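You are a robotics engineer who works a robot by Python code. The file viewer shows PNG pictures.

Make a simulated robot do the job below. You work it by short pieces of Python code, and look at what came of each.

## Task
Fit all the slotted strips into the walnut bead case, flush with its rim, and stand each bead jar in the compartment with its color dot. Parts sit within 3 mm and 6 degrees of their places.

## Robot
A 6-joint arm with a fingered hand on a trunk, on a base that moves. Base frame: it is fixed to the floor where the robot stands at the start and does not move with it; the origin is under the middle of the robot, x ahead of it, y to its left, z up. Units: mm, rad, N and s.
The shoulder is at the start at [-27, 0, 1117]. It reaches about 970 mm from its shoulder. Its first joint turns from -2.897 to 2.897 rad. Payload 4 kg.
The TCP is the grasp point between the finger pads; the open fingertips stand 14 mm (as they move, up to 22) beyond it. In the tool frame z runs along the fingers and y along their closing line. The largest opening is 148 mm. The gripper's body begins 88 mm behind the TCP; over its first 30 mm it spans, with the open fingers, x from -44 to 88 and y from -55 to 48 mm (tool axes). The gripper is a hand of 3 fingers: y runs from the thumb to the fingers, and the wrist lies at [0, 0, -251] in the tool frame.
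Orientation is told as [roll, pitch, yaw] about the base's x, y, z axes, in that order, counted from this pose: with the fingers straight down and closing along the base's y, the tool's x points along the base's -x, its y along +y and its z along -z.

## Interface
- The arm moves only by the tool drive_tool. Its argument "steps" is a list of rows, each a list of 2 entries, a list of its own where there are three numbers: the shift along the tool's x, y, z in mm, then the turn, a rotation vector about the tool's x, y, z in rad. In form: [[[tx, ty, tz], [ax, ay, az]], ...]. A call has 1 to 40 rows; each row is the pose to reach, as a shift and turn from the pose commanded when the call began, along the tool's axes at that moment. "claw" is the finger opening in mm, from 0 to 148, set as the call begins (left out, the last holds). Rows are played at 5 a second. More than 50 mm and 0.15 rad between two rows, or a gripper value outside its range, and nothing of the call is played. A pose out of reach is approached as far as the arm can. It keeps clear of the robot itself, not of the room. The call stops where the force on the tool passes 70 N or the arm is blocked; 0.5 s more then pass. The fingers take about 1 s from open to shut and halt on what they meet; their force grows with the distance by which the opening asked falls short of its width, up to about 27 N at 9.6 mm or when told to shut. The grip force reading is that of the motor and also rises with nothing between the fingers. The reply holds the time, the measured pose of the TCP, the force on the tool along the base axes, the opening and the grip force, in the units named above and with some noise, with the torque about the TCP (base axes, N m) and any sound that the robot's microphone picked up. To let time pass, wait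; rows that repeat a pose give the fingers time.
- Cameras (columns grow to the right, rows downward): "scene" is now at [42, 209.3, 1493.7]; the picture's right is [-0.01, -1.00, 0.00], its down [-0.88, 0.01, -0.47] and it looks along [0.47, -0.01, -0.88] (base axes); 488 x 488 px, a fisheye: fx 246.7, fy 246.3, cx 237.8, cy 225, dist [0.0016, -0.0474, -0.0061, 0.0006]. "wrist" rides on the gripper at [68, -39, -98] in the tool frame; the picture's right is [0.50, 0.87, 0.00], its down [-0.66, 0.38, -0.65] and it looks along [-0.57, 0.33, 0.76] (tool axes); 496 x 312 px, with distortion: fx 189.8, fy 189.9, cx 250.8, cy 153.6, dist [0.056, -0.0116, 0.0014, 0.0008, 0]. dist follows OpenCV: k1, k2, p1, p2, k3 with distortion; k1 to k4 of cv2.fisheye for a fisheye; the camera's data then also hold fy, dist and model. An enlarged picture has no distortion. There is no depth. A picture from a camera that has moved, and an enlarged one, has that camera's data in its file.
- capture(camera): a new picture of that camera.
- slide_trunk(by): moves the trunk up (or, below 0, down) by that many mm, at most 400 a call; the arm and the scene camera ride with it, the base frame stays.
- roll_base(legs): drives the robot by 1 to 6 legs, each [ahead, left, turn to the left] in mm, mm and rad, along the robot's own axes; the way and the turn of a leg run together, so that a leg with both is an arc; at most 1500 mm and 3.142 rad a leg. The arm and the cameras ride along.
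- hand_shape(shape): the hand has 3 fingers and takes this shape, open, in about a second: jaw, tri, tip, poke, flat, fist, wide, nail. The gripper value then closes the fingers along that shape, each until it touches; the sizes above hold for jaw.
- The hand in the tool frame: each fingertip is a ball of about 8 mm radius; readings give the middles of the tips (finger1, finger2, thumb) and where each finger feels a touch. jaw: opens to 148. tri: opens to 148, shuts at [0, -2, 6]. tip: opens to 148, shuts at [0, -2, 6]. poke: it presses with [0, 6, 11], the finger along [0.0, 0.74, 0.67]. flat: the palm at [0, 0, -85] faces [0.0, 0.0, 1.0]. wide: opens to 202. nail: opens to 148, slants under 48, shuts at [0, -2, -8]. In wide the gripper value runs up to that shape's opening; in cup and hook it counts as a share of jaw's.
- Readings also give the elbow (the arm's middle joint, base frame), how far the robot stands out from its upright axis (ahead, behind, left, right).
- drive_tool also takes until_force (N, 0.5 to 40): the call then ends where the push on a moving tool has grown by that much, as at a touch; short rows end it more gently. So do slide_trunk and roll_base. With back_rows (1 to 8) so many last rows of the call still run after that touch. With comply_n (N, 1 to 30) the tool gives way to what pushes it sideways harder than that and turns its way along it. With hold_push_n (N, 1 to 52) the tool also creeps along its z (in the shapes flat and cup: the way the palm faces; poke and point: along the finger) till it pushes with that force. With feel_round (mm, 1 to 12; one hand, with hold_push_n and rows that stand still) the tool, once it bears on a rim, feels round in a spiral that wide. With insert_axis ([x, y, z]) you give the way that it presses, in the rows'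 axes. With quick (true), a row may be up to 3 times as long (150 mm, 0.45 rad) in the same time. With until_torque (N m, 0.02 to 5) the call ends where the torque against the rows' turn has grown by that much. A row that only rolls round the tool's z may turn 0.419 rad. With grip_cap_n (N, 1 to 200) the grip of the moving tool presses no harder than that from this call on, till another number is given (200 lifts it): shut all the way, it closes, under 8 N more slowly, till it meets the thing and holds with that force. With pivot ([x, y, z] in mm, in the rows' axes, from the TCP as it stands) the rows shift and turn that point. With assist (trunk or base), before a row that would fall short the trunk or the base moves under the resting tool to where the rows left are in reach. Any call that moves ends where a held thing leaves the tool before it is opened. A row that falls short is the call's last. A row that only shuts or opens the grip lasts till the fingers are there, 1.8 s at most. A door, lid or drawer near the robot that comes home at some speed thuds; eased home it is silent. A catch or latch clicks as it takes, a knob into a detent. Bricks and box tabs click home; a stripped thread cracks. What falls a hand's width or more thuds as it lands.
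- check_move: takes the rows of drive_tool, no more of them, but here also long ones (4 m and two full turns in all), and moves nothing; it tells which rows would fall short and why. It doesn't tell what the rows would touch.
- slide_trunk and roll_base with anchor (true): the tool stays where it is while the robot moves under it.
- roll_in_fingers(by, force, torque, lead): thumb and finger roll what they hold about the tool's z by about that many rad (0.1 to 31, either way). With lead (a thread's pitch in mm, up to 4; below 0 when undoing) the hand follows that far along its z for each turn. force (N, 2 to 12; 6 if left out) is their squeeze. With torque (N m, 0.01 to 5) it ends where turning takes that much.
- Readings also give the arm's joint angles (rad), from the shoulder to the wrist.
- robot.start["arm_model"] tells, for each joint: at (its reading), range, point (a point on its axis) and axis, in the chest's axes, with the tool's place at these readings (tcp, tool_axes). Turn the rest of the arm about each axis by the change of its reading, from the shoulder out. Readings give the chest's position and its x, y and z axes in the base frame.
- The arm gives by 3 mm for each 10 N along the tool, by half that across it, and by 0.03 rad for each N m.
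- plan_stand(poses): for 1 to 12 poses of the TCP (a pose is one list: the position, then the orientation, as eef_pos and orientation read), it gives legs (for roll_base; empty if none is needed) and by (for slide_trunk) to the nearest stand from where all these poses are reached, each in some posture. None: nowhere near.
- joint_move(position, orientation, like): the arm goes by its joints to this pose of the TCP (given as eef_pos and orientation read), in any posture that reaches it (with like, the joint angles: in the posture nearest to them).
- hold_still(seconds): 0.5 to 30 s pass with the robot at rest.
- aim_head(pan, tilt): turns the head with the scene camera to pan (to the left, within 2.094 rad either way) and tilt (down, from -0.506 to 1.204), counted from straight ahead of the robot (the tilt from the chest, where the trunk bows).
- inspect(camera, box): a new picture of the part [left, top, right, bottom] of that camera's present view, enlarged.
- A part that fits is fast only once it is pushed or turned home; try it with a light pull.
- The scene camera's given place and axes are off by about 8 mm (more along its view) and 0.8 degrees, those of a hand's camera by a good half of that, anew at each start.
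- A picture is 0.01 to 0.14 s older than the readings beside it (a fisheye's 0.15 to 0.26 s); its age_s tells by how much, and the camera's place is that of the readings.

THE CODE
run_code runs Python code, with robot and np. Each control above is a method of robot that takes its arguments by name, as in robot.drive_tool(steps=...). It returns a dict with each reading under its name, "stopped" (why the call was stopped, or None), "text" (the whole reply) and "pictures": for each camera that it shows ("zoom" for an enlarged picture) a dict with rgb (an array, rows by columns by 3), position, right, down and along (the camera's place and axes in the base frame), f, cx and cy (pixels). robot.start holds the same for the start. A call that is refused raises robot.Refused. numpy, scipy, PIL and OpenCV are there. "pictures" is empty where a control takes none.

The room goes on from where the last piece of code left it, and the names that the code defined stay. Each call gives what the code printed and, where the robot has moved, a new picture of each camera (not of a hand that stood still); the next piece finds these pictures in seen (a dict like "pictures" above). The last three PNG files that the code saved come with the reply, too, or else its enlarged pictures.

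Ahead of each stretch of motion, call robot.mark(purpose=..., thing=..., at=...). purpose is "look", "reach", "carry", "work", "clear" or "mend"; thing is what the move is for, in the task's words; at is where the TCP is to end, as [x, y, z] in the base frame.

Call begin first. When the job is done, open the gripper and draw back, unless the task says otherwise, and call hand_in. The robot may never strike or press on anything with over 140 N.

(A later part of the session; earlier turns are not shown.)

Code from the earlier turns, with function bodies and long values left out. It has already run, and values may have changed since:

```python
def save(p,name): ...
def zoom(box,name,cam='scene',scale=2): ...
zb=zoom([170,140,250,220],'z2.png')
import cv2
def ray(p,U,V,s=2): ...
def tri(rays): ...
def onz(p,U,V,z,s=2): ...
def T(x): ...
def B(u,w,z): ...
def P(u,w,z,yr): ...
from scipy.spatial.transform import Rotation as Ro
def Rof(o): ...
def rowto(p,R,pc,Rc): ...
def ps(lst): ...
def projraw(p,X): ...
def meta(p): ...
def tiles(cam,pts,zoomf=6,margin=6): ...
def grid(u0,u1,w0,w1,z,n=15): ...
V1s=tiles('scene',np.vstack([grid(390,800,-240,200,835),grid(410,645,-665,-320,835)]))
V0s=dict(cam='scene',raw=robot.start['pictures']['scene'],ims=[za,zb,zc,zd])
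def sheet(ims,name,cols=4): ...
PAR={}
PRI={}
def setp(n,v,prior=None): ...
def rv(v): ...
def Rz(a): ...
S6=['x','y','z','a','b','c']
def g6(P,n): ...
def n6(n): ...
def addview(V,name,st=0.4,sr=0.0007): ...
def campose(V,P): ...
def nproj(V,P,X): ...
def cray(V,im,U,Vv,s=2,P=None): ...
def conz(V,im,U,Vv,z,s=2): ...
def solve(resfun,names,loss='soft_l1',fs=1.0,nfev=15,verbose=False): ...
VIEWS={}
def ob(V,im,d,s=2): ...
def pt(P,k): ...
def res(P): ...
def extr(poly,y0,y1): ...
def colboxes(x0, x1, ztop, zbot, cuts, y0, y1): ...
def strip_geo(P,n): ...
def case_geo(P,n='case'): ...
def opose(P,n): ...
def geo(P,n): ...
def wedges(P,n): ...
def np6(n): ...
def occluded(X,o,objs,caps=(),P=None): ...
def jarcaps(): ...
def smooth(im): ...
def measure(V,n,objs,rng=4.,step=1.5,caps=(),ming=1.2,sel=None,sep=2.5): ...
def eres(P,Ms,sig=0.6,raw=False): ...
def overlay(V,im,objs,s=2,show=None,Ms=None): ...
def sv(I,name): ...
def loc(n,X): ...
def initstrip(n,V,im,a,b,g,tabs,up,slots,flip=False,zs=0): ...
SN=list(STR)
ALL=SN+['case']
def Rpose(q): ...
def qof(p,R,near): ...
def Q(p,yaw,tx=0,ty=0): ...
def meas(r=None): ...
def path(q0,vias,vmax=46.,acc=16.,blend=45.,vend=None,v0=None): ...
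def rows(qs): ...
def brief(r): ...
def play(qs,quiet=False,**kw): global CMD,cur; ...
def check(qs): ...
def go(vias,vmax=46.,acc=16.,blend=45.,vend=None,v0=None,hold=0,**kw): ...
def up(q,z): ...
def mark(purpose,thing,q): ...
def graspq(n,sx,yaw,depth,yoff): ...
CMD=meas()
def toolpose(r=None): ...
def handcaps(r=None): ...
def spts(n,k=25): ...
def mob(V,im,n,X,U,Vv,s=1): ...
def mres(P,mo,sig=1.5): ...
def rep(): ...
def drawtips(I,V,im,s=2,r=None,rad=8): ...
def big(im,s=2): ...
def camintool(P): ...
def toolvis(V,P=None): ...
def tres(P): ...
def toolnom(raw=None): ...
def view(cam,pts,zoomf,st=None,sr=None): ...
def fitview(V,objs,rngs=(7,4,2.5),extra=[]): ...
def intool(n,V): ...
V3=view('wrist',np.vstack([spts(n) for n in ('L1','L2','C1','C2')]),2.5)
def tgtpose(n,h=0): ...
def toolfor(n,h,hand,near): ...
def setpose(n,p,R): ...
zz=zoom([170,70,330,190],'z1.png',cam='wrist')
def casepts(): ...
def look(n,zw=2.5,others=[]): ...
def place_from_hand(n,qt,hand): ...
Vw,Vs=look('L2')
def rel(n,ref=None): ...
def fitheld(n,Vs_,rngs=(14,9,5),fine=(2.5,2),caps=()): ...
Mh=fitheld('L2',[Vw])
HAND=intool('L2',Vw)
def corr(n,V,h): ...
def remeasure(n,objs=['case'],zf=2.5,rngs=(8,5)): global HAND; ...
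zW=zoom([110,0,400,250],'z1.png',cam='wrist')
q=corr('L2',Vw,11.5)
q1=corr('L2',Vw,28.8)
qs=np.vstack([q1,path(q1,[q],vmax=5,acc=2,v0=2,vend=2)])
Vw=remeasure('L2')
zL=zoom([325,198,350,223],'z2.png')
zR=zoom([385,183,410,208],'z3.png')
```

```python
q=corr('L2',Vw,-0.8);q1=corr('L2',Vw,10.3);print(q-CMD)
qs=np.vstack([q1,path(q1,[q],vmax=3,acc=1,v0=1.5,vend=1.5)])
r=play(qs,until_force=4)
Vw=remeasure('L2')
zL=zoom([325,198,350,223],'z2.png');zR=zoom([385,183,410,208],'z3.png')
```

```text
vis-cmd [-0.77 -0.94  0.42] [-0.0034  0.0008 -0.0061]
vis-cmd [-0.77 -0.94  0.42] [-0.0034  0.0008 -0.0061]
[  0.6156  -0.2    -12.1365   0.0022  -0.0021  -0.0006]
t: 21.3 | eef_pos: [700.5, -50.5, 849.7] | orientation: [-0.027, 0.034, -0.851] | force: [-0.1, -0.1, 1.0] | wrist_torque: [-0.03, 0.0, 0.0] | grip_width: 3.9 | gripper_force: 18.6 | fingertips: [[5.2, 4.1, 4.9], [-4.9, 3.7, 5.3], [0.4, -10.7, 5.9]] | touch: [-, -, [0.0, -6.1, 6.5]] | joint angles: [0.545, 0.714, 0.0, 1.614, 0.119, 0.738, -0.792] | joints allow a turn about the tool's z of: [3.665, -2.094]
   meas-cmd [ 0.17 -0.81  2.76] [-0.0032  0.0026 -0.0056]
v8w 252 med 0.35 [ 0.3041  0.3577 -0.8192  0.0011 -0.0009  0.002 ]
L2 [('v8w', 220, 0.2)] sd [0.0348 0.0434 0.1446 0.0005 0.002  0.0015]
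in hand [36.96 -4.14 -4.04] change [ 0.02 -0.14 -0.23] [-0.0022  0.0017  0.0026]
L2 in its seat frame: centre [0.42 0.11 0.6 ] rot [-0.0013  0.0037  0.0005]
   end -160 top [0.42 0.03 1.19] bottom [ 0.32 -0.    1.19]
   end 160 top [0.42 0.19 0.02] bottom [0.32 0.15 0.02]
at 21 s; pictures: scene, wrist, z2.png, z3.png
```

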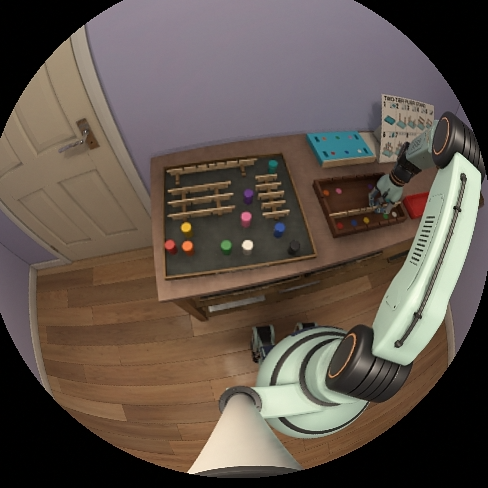

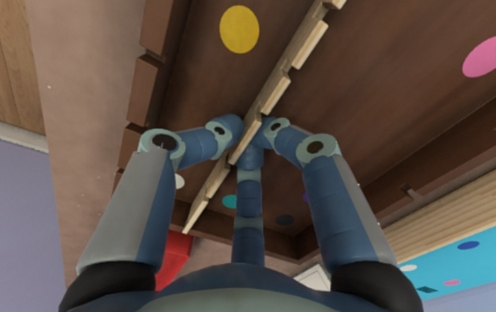

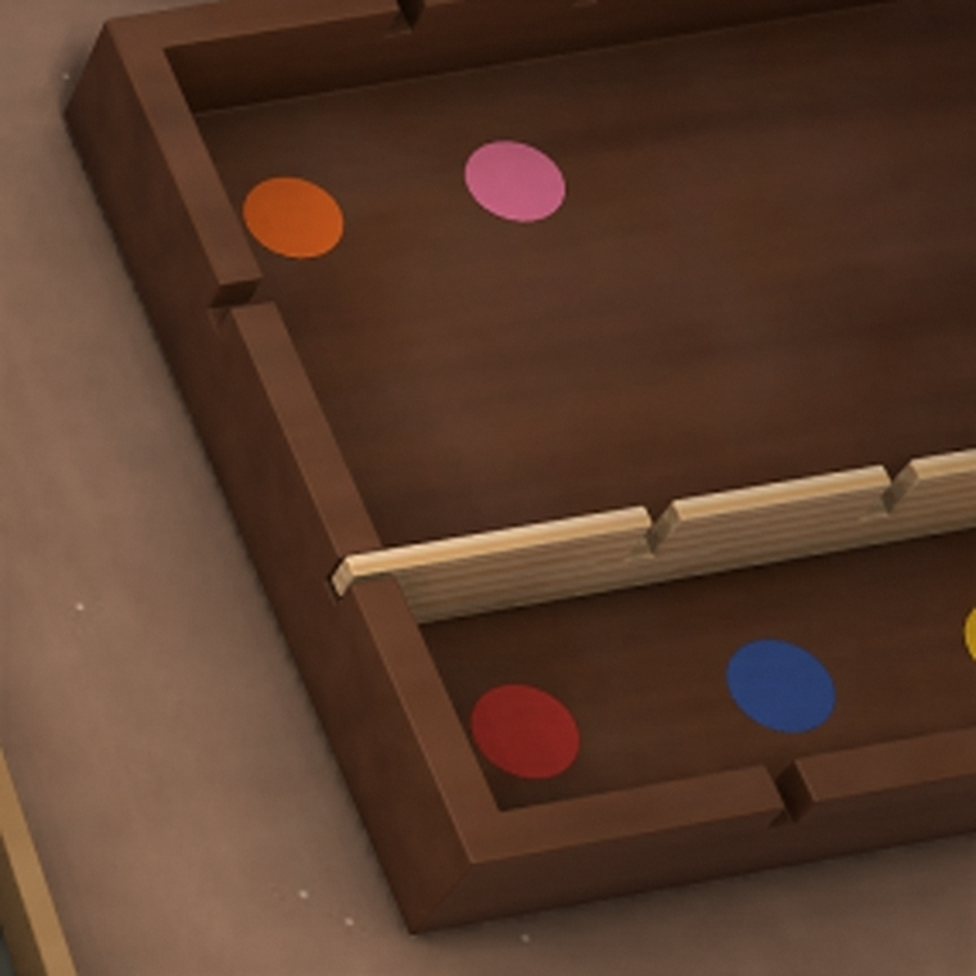

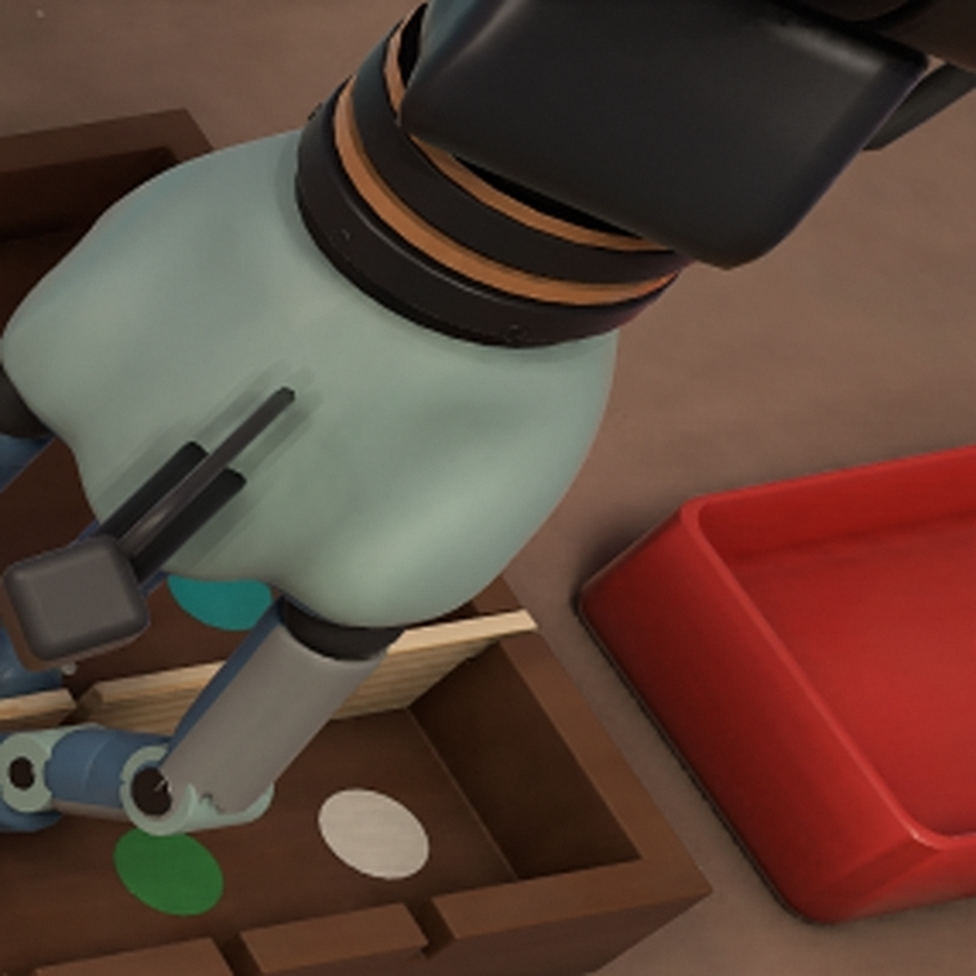

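```python
def path2(q0,vias,corners,vmax=46.,a0=7.,a1=5.,abig=18.,d0=25.,d1=45.):
    W=np.array([1,1,1,46/0.14,46/0.14,46/0.14]);Pn=[np.array(q0,float)]+[np.array(v,float) for v in vias]
    def dist(a,b): d=(b-a)*W;return max(np.linalg.norm(d[:3]),np.linalg.norm(d[3:]))
    pts=[Pn[0]]
    for i in range(1,len(Pn)-1):
        a,b,c=Pn[i-1:i+2];di,do=corners[i-1];la,lc=dist(a,b),dist(b,c)
        s=b+(a-b)*min(di/la,0.5 if i>1 else 0.99);e=b+(c-b)*min(do/lc,0.5 if i<len(Pn)-2 else 0.99)
        pts+=[(1-t)**2*s+2*t*(1-t)*b+t*t*e for t in np.linspace(0,1,15)]
    pts=np.array(pts+[Pn[-1]]);S=np.concatenate([[0],np.cumsum([dist(a,b)+1e-9 for a,b in zip(pts[:-1],pts[1:])])]);Lt=S[-1]
    s=np.linspace(0,Lt,2001);m=(s[1:]+s[:-1])/2
    def lim(d,a,dd): return np.sqrt(2*a*np.minimum(d,dd)+2*abig*np.maximum(d-dd,0)+4)
    v=np.minimum(np.minimum(lim(m,a0,d0),lim(Lt-m,a1,d1)),vmax);t=np.concatenate([[0],np.cumsum(np.diff(s)/v)])
    n=int(np.ceil(t[-1]));si=np.interp(np.arange(1,n+1)*t[-1]/n,t,s)
    return np.stack([np.interp(si,S,pts[:,k]) for k in range(6)],1)
def run(qs,**kw):
    c=check(qs)
    if not c.startswith('every row'): raise RuntimeError(c)
    return play(qs,**kw)
OFF=np.array([0.4,0.5,-0.3,0.001,-0.001,0.0])
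def fetchpath(gq,zt=915):
    q=gq+OFF;return path2(CMD,[up(CMD,zt),up(q,zt),q],[(zt-CMD[2]-22,70),(70,zt-q[2]-40)])
gq=graspq('L1',-31,-0.87,9,-3.9);qs=fetchpath(gq);print(len(qs),check(qs));print(np.round(np.array([T(q) for q in qs]),1))
```

```text
21 every row is in reach
[[ 478.3 -514.   852.1]
 [ 478.3 -514.   863.5]
 [ 479.2 -512.4  882.4]
 [ 490.2 -493.4  906.9]
 [ 511.6 -456.4  914.9]
 [ 533.6 -418.5  915. ]
 [ 555.6 -380.5  915. ]
 [ 577.5 -342.6  915. ]
 [ 599.5 -304.6  915. ]
 [ 621.5 -266.7  915. ]
 [ 643.5 -228.7  915. ]
 [ 665.4 -190.7  915. ]
 [ 687.4 -152.8  915. ]
 [ 709.4 -114.8  915. ]
 [ 731.4  -76.9  914.9]
 [ 752.1  -41.1  909.2]
 [ 762.1  -23.7  891.9]
 [ 762.4  -23.3  874.1]
 [ 762.4  -23.3  860.9]
 [ 762.4  -23.3  852.1]
 [ 762.4  -23.3  847.9]]
at 21 s; pictures: scene, wrist
```

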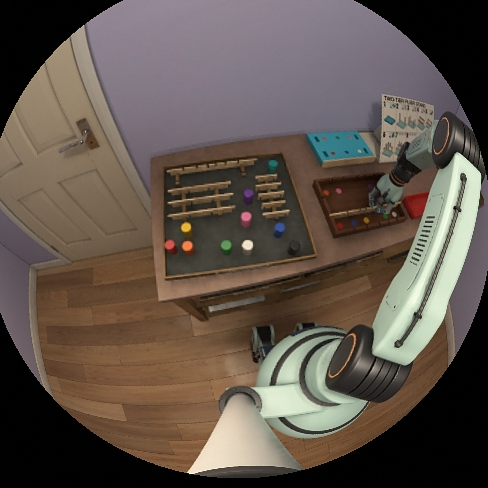

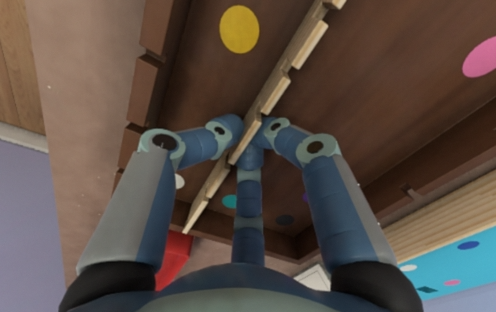

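```python
for nm_,a_,b_ in [('outer top',(820,101),(379,53)),('inner top',(806,114),(378,65)),('inner bottom',(799,153),(385,104))]:
    x,e=tri([cray(V1s,V1s['ims'][2],*a_),cray(V0s,zb,*b_)]);print(nm_,np.round(loc('L1',x),1),np.round(e,1))
print(loc('L1',conz(V1s,V1s['ims'][0],156,296,842)),loc('L1',conz(V1s,V1s['ims'][2],806,114,842)))
```

```text
outer top [-270.2  -43.1  -22.1] [0. 0.]
inner top [-258.   -23.2   -5.6] [0.1 0.1]
inner bottom [-259.9  -26.6  -26. ] [0.3 0.3]
[170.0862 -26.3537  -9.4291] [-259.4701  -26.5983   -9.4339]
at 21 s; pictures: none, as the robot has not moved
```

```python
def release(thing,w=23):
    mark('clear',thing,up(CMD,890));play([CMD],claw=w,quiet=True)
def seat(n): setpose(n,*tgtpose(n))
def atgrasp(n,objs=None):
    global HAND
    objs=objs or [k for k in SN if k not in DONE]
    p=opose(PAR,n)[0];near=[k for k in objs if np.linalg.norm(opose(PAR,k)[0]-p)<210]
    V=view('wrist',np.vstack([spts(k) for k in near]),2.2)
    for i,rng in enumerate((10,6,3,2.5)):
        M=[m for m in (measure(V,o,ALL,rng,caps=jarcaps(),silonly=i<2) for o in near) if m]
        solve(lambda P:eres(P,M,max(1,rng/3)),n6(V['name']),loss='cauchy',nfev=8)
    HAND=intool(n,V);qv=qof(*toolvis(V),CMD[3])
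    print(V['name'],sum(len(m['t']) for m in M),'med',round(float(np.median(abs(eres(PAR,M,raw=True)))),2),np.array([PAR[k] for k in n6(V['name'])]))
    print('strip in tool',np.round(HAND[0],2),'x axis',HAND[1][:,0],'vis-cmd',np.round((qv-CMD)[:3],2),np.round((qv-CMD)[3:],4))
    return V
DONE=['L2']
release('long slotted strip');seat('L2')
mark('reach','second long slotted strip',gq)
r=run(fetchpath(gq))
Vg=atgrasp('L1')
zz=zoom([170,70,330,190],'z1.png',cam='wrist');zs2=zoom([305,165,410,245],'z2.png')
```

```text
t: 26.9 | eef_pos: [574.0, 500.8, 849.5] | orientation: [0.0, 0.001, -0.881] | force: [0.6, 0.1, 0.1] | wrist_torque: [0.05, 0.02, 0.0] | grip_width: 23.0 | gripper_force: 0.0 | fingertips: [[16.0, 10.2, 6.2], [-16.1, 10.1, 4.6], [0.6, -18.7, 5.8]] | joint angles: [-0.379, 1.115, 0.0, 0.73, -0.056, 1.168, 0.267] | joints allow a turn about the tool's z of: [2.618, -3.142]
   meas-cmd [ 0.52 -2.07  1.58] [-0.0004  0.0018  0.0006]
v9w 277 med 0.38 [1.5883 0.4673 0.1969 0.0004 0.0019 0.0021]
strip in tool [30.6  -4.2  -2.68] x axis [ 1.     -0.0006  0.001 ] vis-cmd [-0.43 -0.01  0.6 ] [-0.0016  0.0024 -0.0002]
at 27 s; pictures: scene, wrist, z1.png, z2.png
```

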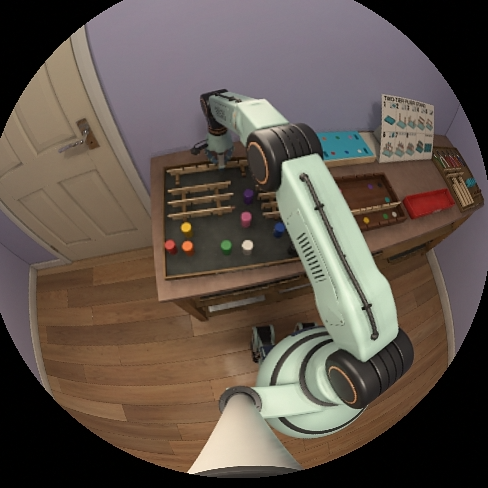

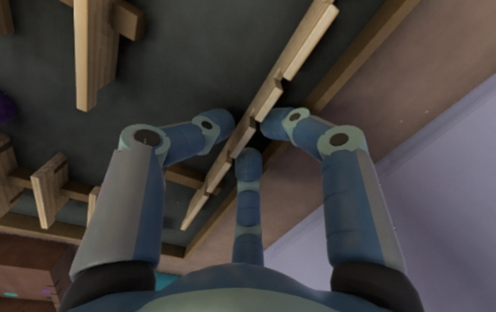

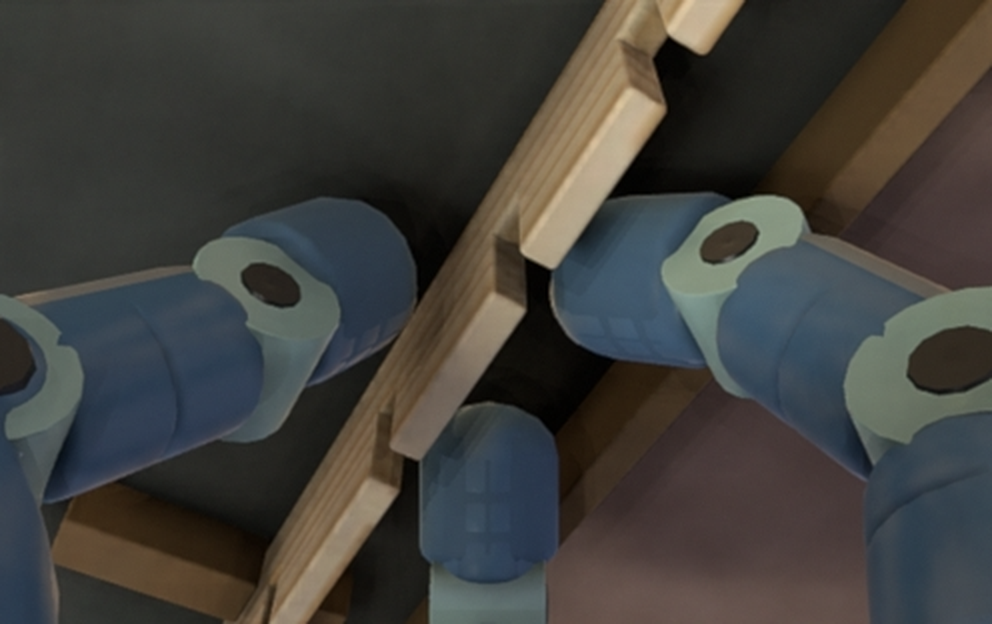

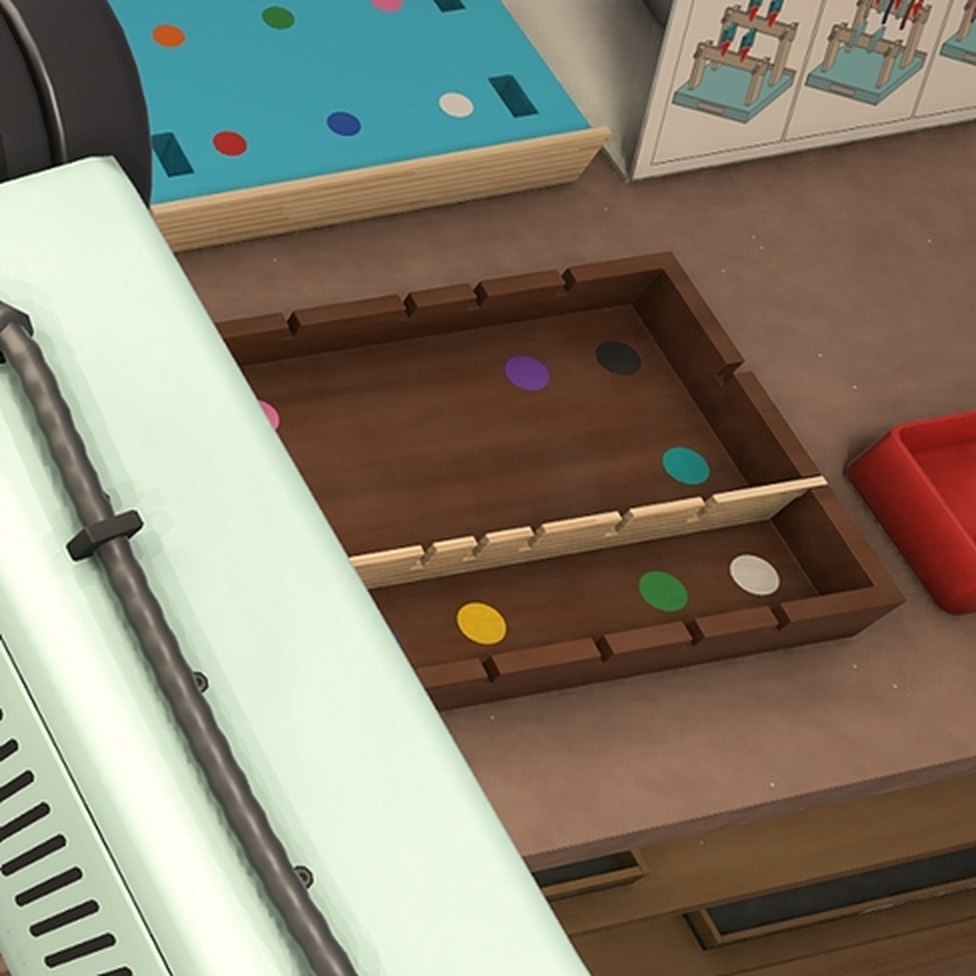

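```python
print('table back edge',T(conz(V1s,V1s['ims'][0],0,160,819)),T(conz(V1s,V1s['ims'][0],970,8,819)))
hv=toolfor('L1',38,HAND,-3.99);hv[4:]=0;hv+=OFF
mid=Q(B(615,-190,928),(CMD[3]+hv[3])/2+0.15)
qs=path2(CMD,[up(CMD,928),mid,up(hv,928),hv],[(50,70),(120,120),(70,25)],a0=5)
ends=np.array([[T(q[:3]+Rpose(q)@(HAND[0]+HAND[1]@[x,0,-27.5])) for x in (-160,160)] for q in qs])
print(len(qs),check(qs),'max u',ends[...,0].max());print(np.round(ends.reshape(len(qs),6)))
assert ends[...,0].max()<835
mark('reach','second long slotted strip',CMD)
r=play([CMD],claw=0,grip_cap_n=18)
mark('carry','second long slotted strip',toolfor('L1',0,HAND,-3.99))
r=run(qs)
PRI.pop('L1_a');PRI.pop('L1_b')
Vw=remeasure('L1',rngs=(16,10,5))
zW=zoom([110,0,400,250],'z1.png',cam='wrist');sv(overlay(Vw,zW,['case','L1','L2'],Ms=Vw['M']),'z1.png')
zs2=zoom([300,150,410,260],'z2.png')
```

```text
table back edge [888.1878 226.6094 819.    ] [887.3651 -99.4217 819.    ]
30 every row is in reach max u 821.7206989703909
[[ 751. -152.  828.  770.  167.  827.]
 [ 751. -152.  837.  770.  167.  837.]
 [ 751. -152.  852.  770.  167.  851.]
 [ 746. -155.  880.  772.  164.  879.]
 [ 716. -167.  902.  782.  146.  901.]
 [ 684. -178.  903.  793.  123.  903.]
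 [ 653. -187.  903.  803.   96.  903.]
 [ 624. -193.  903.  811.   66.  903.]
 [ 596. -198.  903.  817.   33.  903.]
 [ 570. -201.  903.  821.   -3.  903.]
 [ 545. -202.  903.  822.  -41.  903.]
 [ 524. -202.  903.  820.  -81.  903.]
 [ 506. -202.  903.  816. -123.  903.]
 [ 492. -203.  903.  810. -168.  903.]
 [ 482. -204.  903.  802. -213.  903.]
 [ 476. -206.  903.  792. -260.  903.]
 [ 474. -210.  903.  779. -307.  903.]
 [ 475. -215.  903.  764. -353.  903.]
 [ 479. -220.  903.  745. -397.  903.]
 [ 484. -227.  903.  724. -439.  903.]
 [ 491. -236.  903.  699. -480.  903.]
 [ 500. -247.  903.  672. -517.  903.]
 [ 509. -260.  903.  643. -551.  903.]
 [ 520. -275.  903.  612. -582.  903.]
 [ 532. -293.  903.  580. -609.  903.]
 [ 540. -307.  899.  557. -626.  899.]
 [ 545. -316.  891.  544. -636.  891.]
 [ 547. -319.  877.  539. -639.  877.]
 [ 547. -319.  868.  539. -639.  868.]
 [ 547. -319.  863.  539. -639.  863.]]
t: 28.2 | eef_pos: [574.0, 500.8, 849.8] | orientation: [0.0, 0.001, -0.881] | force: [0.3, -0.1, 0.6] | mean force: [-0.21, 0.2, 0.08] | wrist_torque: [-0.02, -0.02, -0.01] | grip_width: 4.2 | gripper_force: 13.0 | fingertips: [[7.0, 5.1, 5.5], [-6.9, 3.6, 7.0], [0.4, -13.7, 5.7]] | touch: [-, -, [-0.3, -8.3, 6.2]] | joint angles: [-0.379, 1.115, 0.0, 0.73, -0.056, 1.166, 0.267] | joints allow a turn about the tool's z of: [2.618, -3.142]
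   meas-cmd [ 0.52 -2.07  1.88] [-0.0004  0.0018  0.0006]
t: 34.6 | eef_pos: [700.3, 38.9, 887.7] | orientation: [-0.003, 0.005, 2.3] | force: [-0.1, 0.2, -0.3] | wrist_torque: [0.01, -0.03, 0.0] | grip_width: 4.5 | gripper_force: 17.9 | fingertips: [[4.5, 3.9, 4.6], [-4.9, 3.6, 5.9], [0.2, -11.6, 5.5]] | touch: [-, -, [0.1, -6.9, 4.5]] | joint angles: [0.38, 0.625, 0.0, 1.625, 0.073, 0.757, 2.541] | joints allow a turn about the tool's z of: [0.349, -5.411]
   meas-cmd [ 0.02 -1.31 -0.53] [ 0.0039 -0.0007 -0.0056]
v10w 272 med 0.34 [-1.2095 -1.1194 -1.1103  0.0008 -0.0016  0.0011]
L1 [('v10w', 177, 0.34)] sd [0.0615 0.0452 0.1679 0.0008 0.0026 0.0023]
in hand [30.95 -3.87 -2.92] change [ 0.35  0.34 -0.24] [-0.0185  0.0347 -0.0029]
L1 in its seat frame: centre [ 2.39  0.96 38.51] rot [-0.0217  0.0321 -0.0002]
   end -160 top [ 2.47  1.04 43.63] bottom [ 1.59  0.45 43.65]
   end 160 top [ 2.3   0.88 33.38] bottom [ 1.43  0.29 33.4 ]
at 35 s; pictures: scene, wrist, z1.png, z2.png
```

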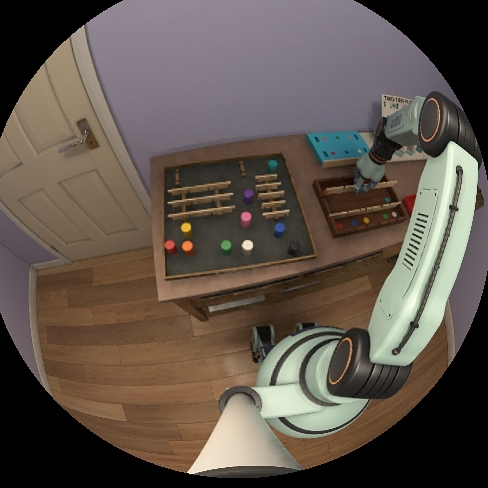

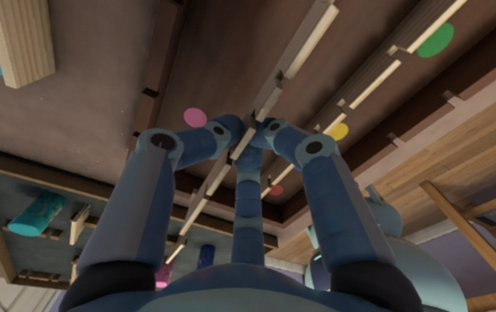

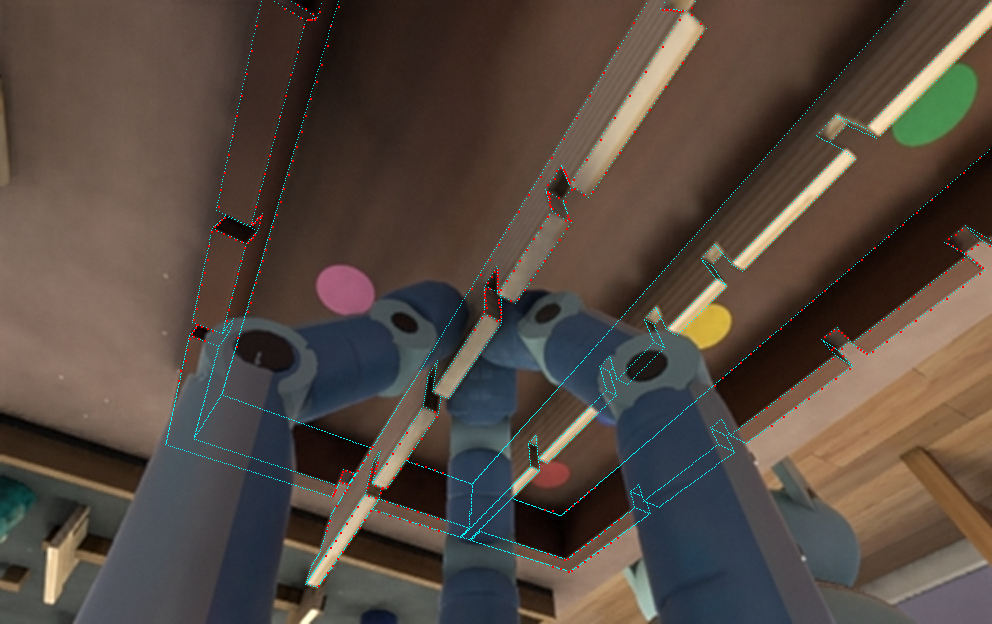

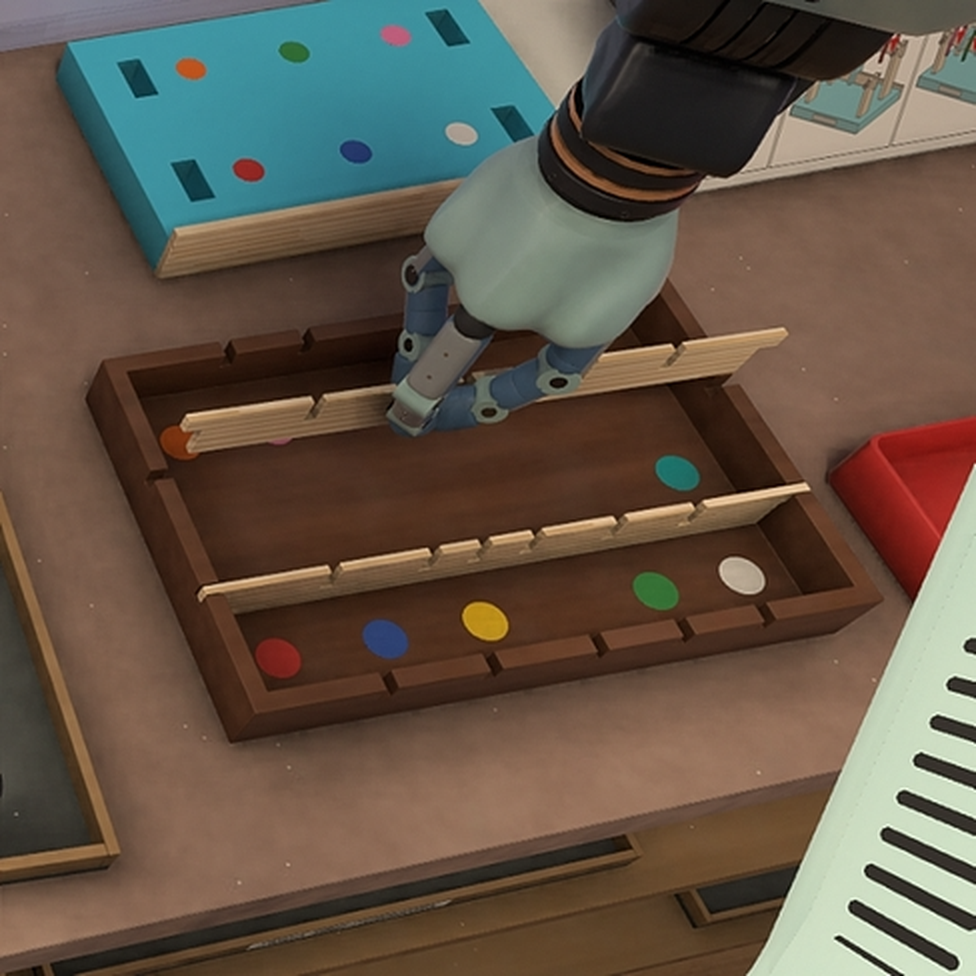

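```python
def scenecheck(n,objs=['case'],zf=8,rngs=(9,5)):
    save_={k:PAR[k] for k in np6(n)}
    V=view('scene',np.vstack([casepts(),spts(n)]),zf);fitview(V,objs,(3,2.5))
    M=fitheld(n,[V],rngs=rngs);print('scene only:');rel(n);PAR.update(save_);return V
Vs=scenecheck('L1')
q=corr('L1',Vw,30);print(q-CMD)
r=go([q],vmax=4,acc=3)
Vw=remeasure('L1')
```

```text
v11s 747 med 0.19 [-0.3784 -0.4043 -0.1054 -0.0001  0.0004  0.0004]
L1 [('v11s', 220, 0.19)] sd [1.7999 0.3033 1.802  0.0023 0.0045 0.0035]
scene only:
L1 in its seat frame: centre [ 2.14  1.07 41.65] rot [-0.0187  0.0309  0.0022]
   end -160 top [ 2.22  0.77 46.59] bottom [ 1.38  0.26 46.6 ]
   end 160 top [ 2.07  1.38 36.72] bottom [ 1.22  0.87 36.73]
vis-cmd [ 1.86 -1.24  0.5 ] [ 0.0019  0.0007 -0.005 ]
[-2.1726  1.109  -9.5825  0.0002 -0.0096 -0.0376]
t: 35.7 | eef_pos: [698.3, 40.9, 879.6] | orientation: [-0.023, 0.03, 2.3] | force: [0.6, -0.1, -0.8] | wrist_torque: [0.01, 0.0, -0.01] | grip_width: 4.5 | gripper_force: 17.8 | fingertips: [[4.5, 3.9, 4.6], [-4.9, 3.6, 5.9], [0.2, -11.6, 5.5]] | touch: [-, -, [-0.5, -6.7, 4.7]] | joint angles: [0.37, 0.623, 0.0, 1.665, 0.054, 0.689, 2.562] | joints allow a turn about the tool's z of: [0.349, -5.585]
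   meas-cmd [ 0.19 -0.42  0.95] [0.004  0.0036 0.0004]
v12w 269 med 0.32 [-0.5982 -0.2397 -1.5081 -0.0016 -0.0006  0.0005]
L1 [('v12w', 187, 0.34)] sd [0.0586 0.0431 0.1698 0.0006 0.0026 0.0018]
in hand [30.94 -3.88 -2.91] change [-0.01 -0.01  0.01] [ 0.0007 -0.0004 -0.0002]
L1 in its seat frame: centre [ 0.08 -0.26 30.41] rot [-0.0028  0.0043  0.0004]
   end -160 top [ 0.08 -0.33 31.1 ] bottom [-0.04 -0.41 31.1 ]
   end 160 top [ 0.07 -0.2  29.73] bottom [-0.04 -0.27 29.73]
at 36 s; pictures: scene, wrist, 267_zoom.png, 268_zoom.png, 269_zoom.png
```

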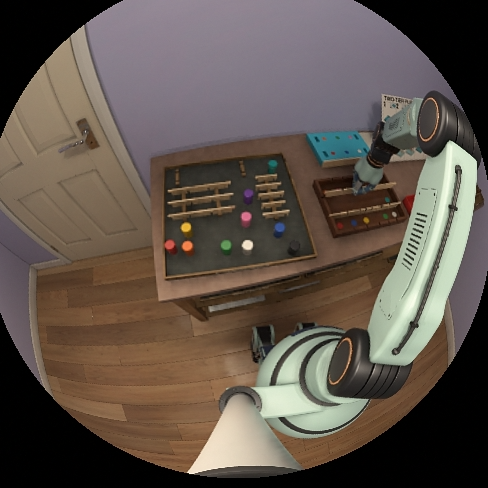

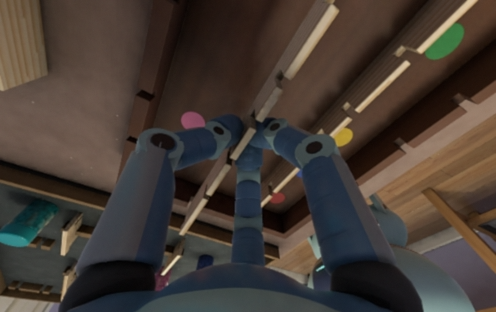

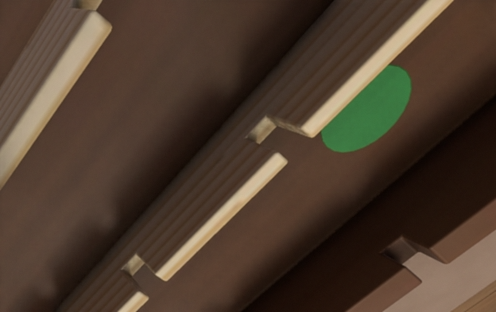

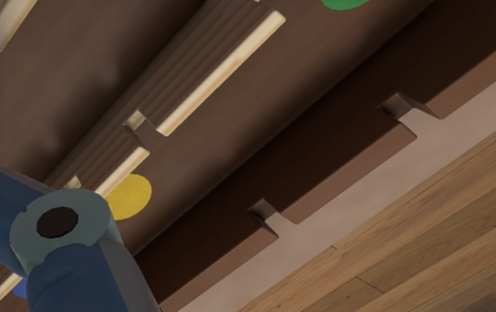

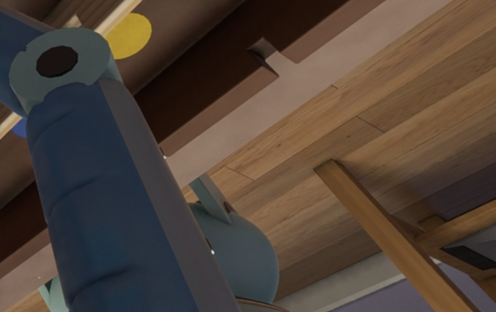

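```python
def sink(n,V,h0,h1,vmax=5,force=3,keep=0.5):
    q=corr(n,V,h1);q1=corr(n,V,h0)
    for a_ in (q,q1): a_[4:]=CMD[4:]+keep*(a_[4:]-CMD[4:])
    qs=np.vstack([q1,path(q1,[q],vmax=vmax,acc=2,v0=2,vend=2)])
    return play(qs,until_force=force)
r=sink('L1',Vw,29,11)
Vw=remeasure('L1')
zL=zoom([310,180,335,205],'z2.png');zR=zoom([380,172,405,197],'z3.png')
```

```text
vis-cmd [ 1.68 -1.49  1.08] [0.0025 0.0018 0.0007]
vis-cmd [ 1.68 -1.49  1.08] [0.0025 0.0018 0.0007]
t: 37.4 | eef_pos: [697.5, 40.6, 860.1] | orientation: [-0.02, 0.031, 2.299] | force: [-0.2, 1.4, 0.6] | wrist_torque: [0.0, 0.03, -0.01] | grip_width: 4.5 | gripper_force: 18.4 | fingertips: [[4.5, 3.9, 4.6], [-4.9, 3.6, 5.9], [0.2, -11.6, 5.5]] | touch: [-, -, [0.6, -7.3, 4.7]] | joint angles: [0.368, 0.658, 0.0, 1.663, 0.056, 0.656, 2.562] | joints allow a turn about the tool's z of: [0.349, -5.585]
   meas-cmd [-0.78 -0.95  1.01] [0.0034 0.0015 0.0045]
v13w 267 med 0.33 [ 0.7184 -0.7839 -0.8762 -0.0002  0.0001  0.0005]
L1 [('v13w', 184, 0.4)] sd [0.0659 0.0448 0.1814 0.0011 0.0026 0.0038]
in hand [31.02 -3.94 -3.09] change [ 0.08 -0.06 -0.18] [ 0.0029  0.007  -0.0018]
L1 in its seat frame: centre [ 0.23 -0.05 11.13] rot [-0.0017  0.0116 -0.0012]
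   end -160 top [ 0.24  0.15 12.99] bottom [-0.08  0.1  12.99]
   end 160 top [ 0.21 -0.24  9.27] bottom [-0.1  -0.29  9.27]
at 37 s; pictures: scene, wrist, z2.png, z3.png
```

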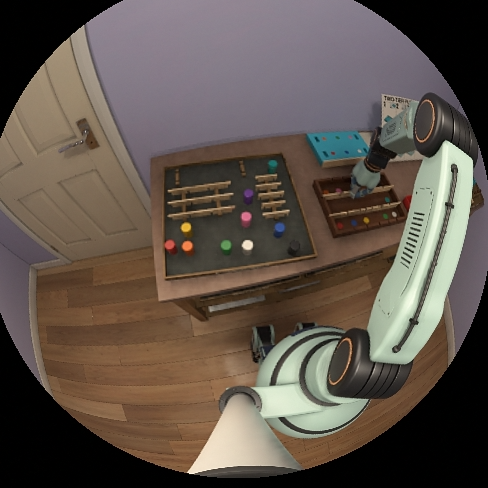

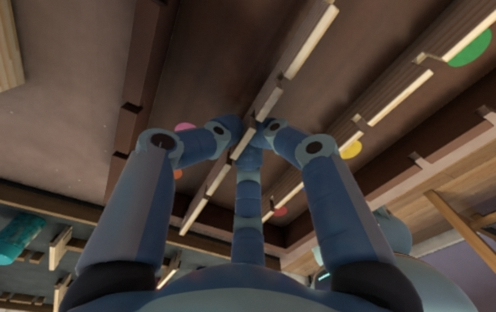

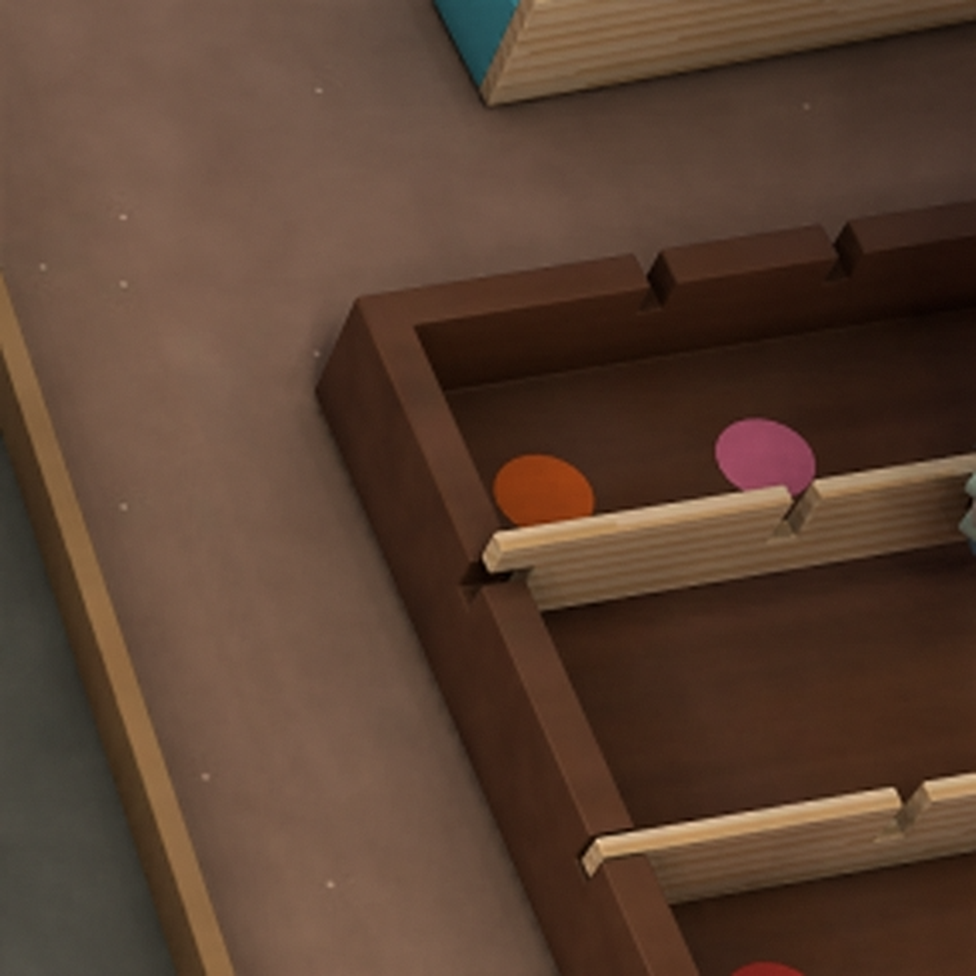

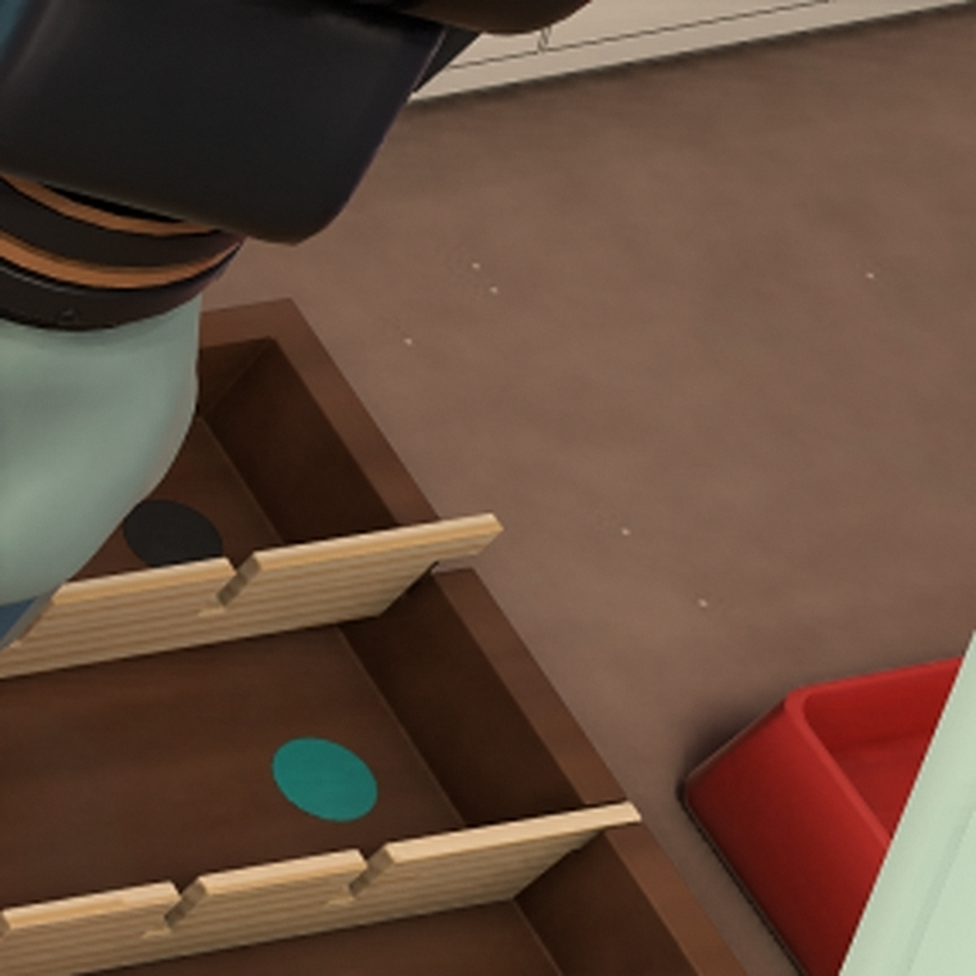

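```python
r=sink('L1',Vw,10,-0.8,vmax=3,force=4,keep=0)
Vw=remeasure('L1')
zL=zoom([310,180,335,205],'z2.png');zR=zoom([380,172,405,197],'z3.png')
```

```text
vis-cmd [ 1.67 -1.69  1.19] [0.0031 0.0016 0.0047]
vis-cmd [ 1.67 -1.69  1.19] [0.0031 0.0016 0.0047]
STOP: stopped in row 6: the force on the tool changed by as much as was asked; the commanded pose now lies on the row's line, as far along as the tool got
t: 39.5 | eef_pos: [698.7, 41.4, 848.4] | orientation: [-0.021, 0.03, 2.3] | force: [-0.2, 0.2, 1.4] | wrist_torque: [-0.06, 0.01, 0.01] | grip_width: 4.5 | gripper_force: 18.4 | fingertips: [[4.5, 3.9, 4.6], [-4.9, 3.6, 5.9], [0.2, -11.6, 5.5]] | touch: [-, -, [-0.1, -7.6, 5.4]] | joint angles: [0.367, 0.679, 0.0, 1.663, 0.058, 0.635, 2.562] | joints allow a turn about the tool's z of: [0.349, -5.585] | stopped in row 6: the force on the tool changed by as much as was asked; the commanded pose now lies on the row's line, as far along as the tool got
   meas-cmd [0. 0. 0.] [0. 0. 0.]
v14w 250 med 0.35 [ 0.2848 -1.4026 -1.8155 -0.0013 -0.0002  0.0006]
L1 [('v14w', 196, 0.23)] sd [0.0598 0.0408 0.1701 0.0005 0.0021 0.0016]
in hand [30.9  -3.89 -3.09] change [-0.11  0.05  0.  ] [ 0.0012 -0.0095  0.0012]
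L1 in its seat frame: centre [-0.02 -0.12 -0.15] rot [-0.0006  0.0012  0.0002]
   end -160 top [-0.02 -0.15  0.04] bottom [-0.05 -0.17  0.04]
   end 160 top [-0.02 -0.08 -0.35] bottom [-0.05 -0.09 -0.35]
at 40 s; pictures: scene, wrist, z2.png, z3.png
```

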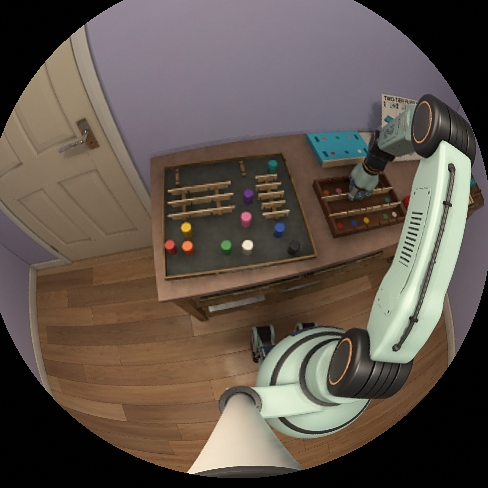

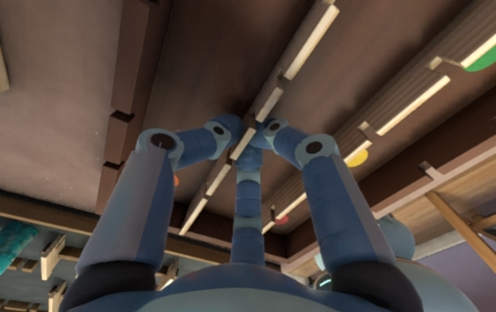

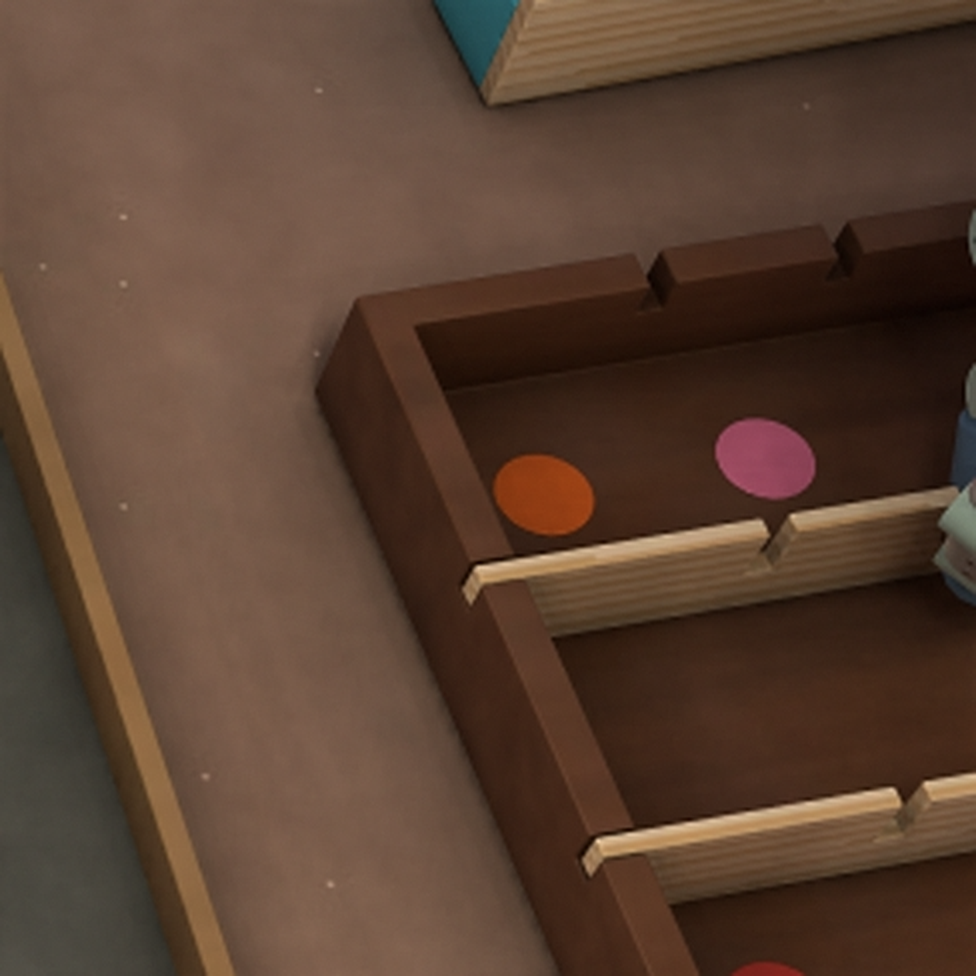

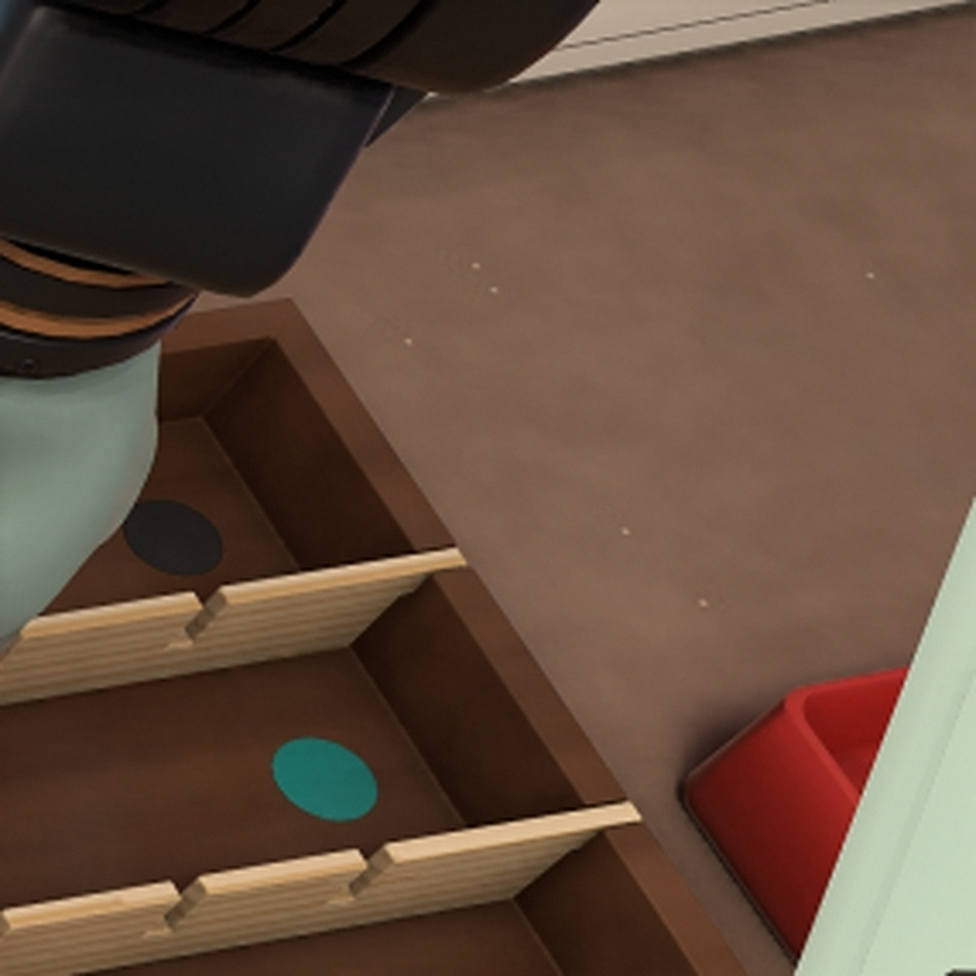

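```python
def rectify(V,origin,e1,e2,r1,r2,ppm=10,ims=None):
    a_=np.arange(r1[0],r1[1],1/ppm);b_=np.arange(r2[0],r2[1],1/ppm);A,Bq=np.meshgrid(a_,b_)
    X=origin+A.reshape(-1,1)*e1+Bq.reshape(-1,1)*e2;q,z=nproj(V,PAR,X);out=np.zeros((len(X),3),np.uint8);best=np.zeros(len(X))
    for im in ims or V['ims']:
        u=q*im['f']+[im['cx'],im['cy']];h,w=im['rgb'].shape[:2];ok=(u[:,0]>=0)&(u[:,0]<w-1)&(u[:,1]>=0)&(u[:,1]<h-1)&(z>0)&(im['f']>best)
        S=cv2.remap(im['rgb'].astype(np.uint8),u[:,0].reshape(A.shape).astype(np.float32),u[:,1].reshape(A.shape).astype(np.float32),cv2.INTER_LINEAR).reshape(-1,3)
        out[ok]=S[ok];best[ok]=im['f']
    return out.reshape(*A.shape,3).copy()
def gridlines(I,r1,r2,ppm,st=10):
    for a_ in range(int(np.ceil(r1[0]/st)*st),int(r1[1]),st):
        x=int((a_-r1[0])*ppm);I[::3,x]=(255,255,0);cv2.putText(I,str(a_),(x+2,12),0,0.4,(255,255,0),1)
    for b_ in range(int(np.ceil(r2[0]/st)*st),int(r2[1]),st):
        y=int((b_-r2[0])*ppm);I[y,::3]=(255,255,0);cv2.putText(I,str(b_),(2,y+12),0,0.4,(255,255,0),1)
    return I
out=[]
for V,ang,sgn in ((VIEWS['v9w'],-90,1),(VIEWS['v14w'],-90,1),(VIEWS['v5s'],-90,1),(VIEWS['v2s'],30,-1)):
    p,R=toolvis(V if V['cam']=='wrist' else VIEWS['v4w' if V['name']=='v5s' else 'v2w'])
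    if V['name']=='v5s': p=p+[0,0,3.7]
    e=R@[np.cos(np.radians(ang)),np.sin(np.radians(ang)),0];n_=np.cross(R[:,2],e);n_*=np.sign(n_@(campose(V,PAR)[0]-p))
    out.append(gridlines(rectify(V,p+n_*9,e,R[:,2],(-10,60),(-55,25),7),(-10,60),(-55,25),7))
sv(np.vstack([np.hstack(out[:2]),np.hstack(out[2:])]),'z1.png')
```

```text
at 40 s; pictures: z1.png
```

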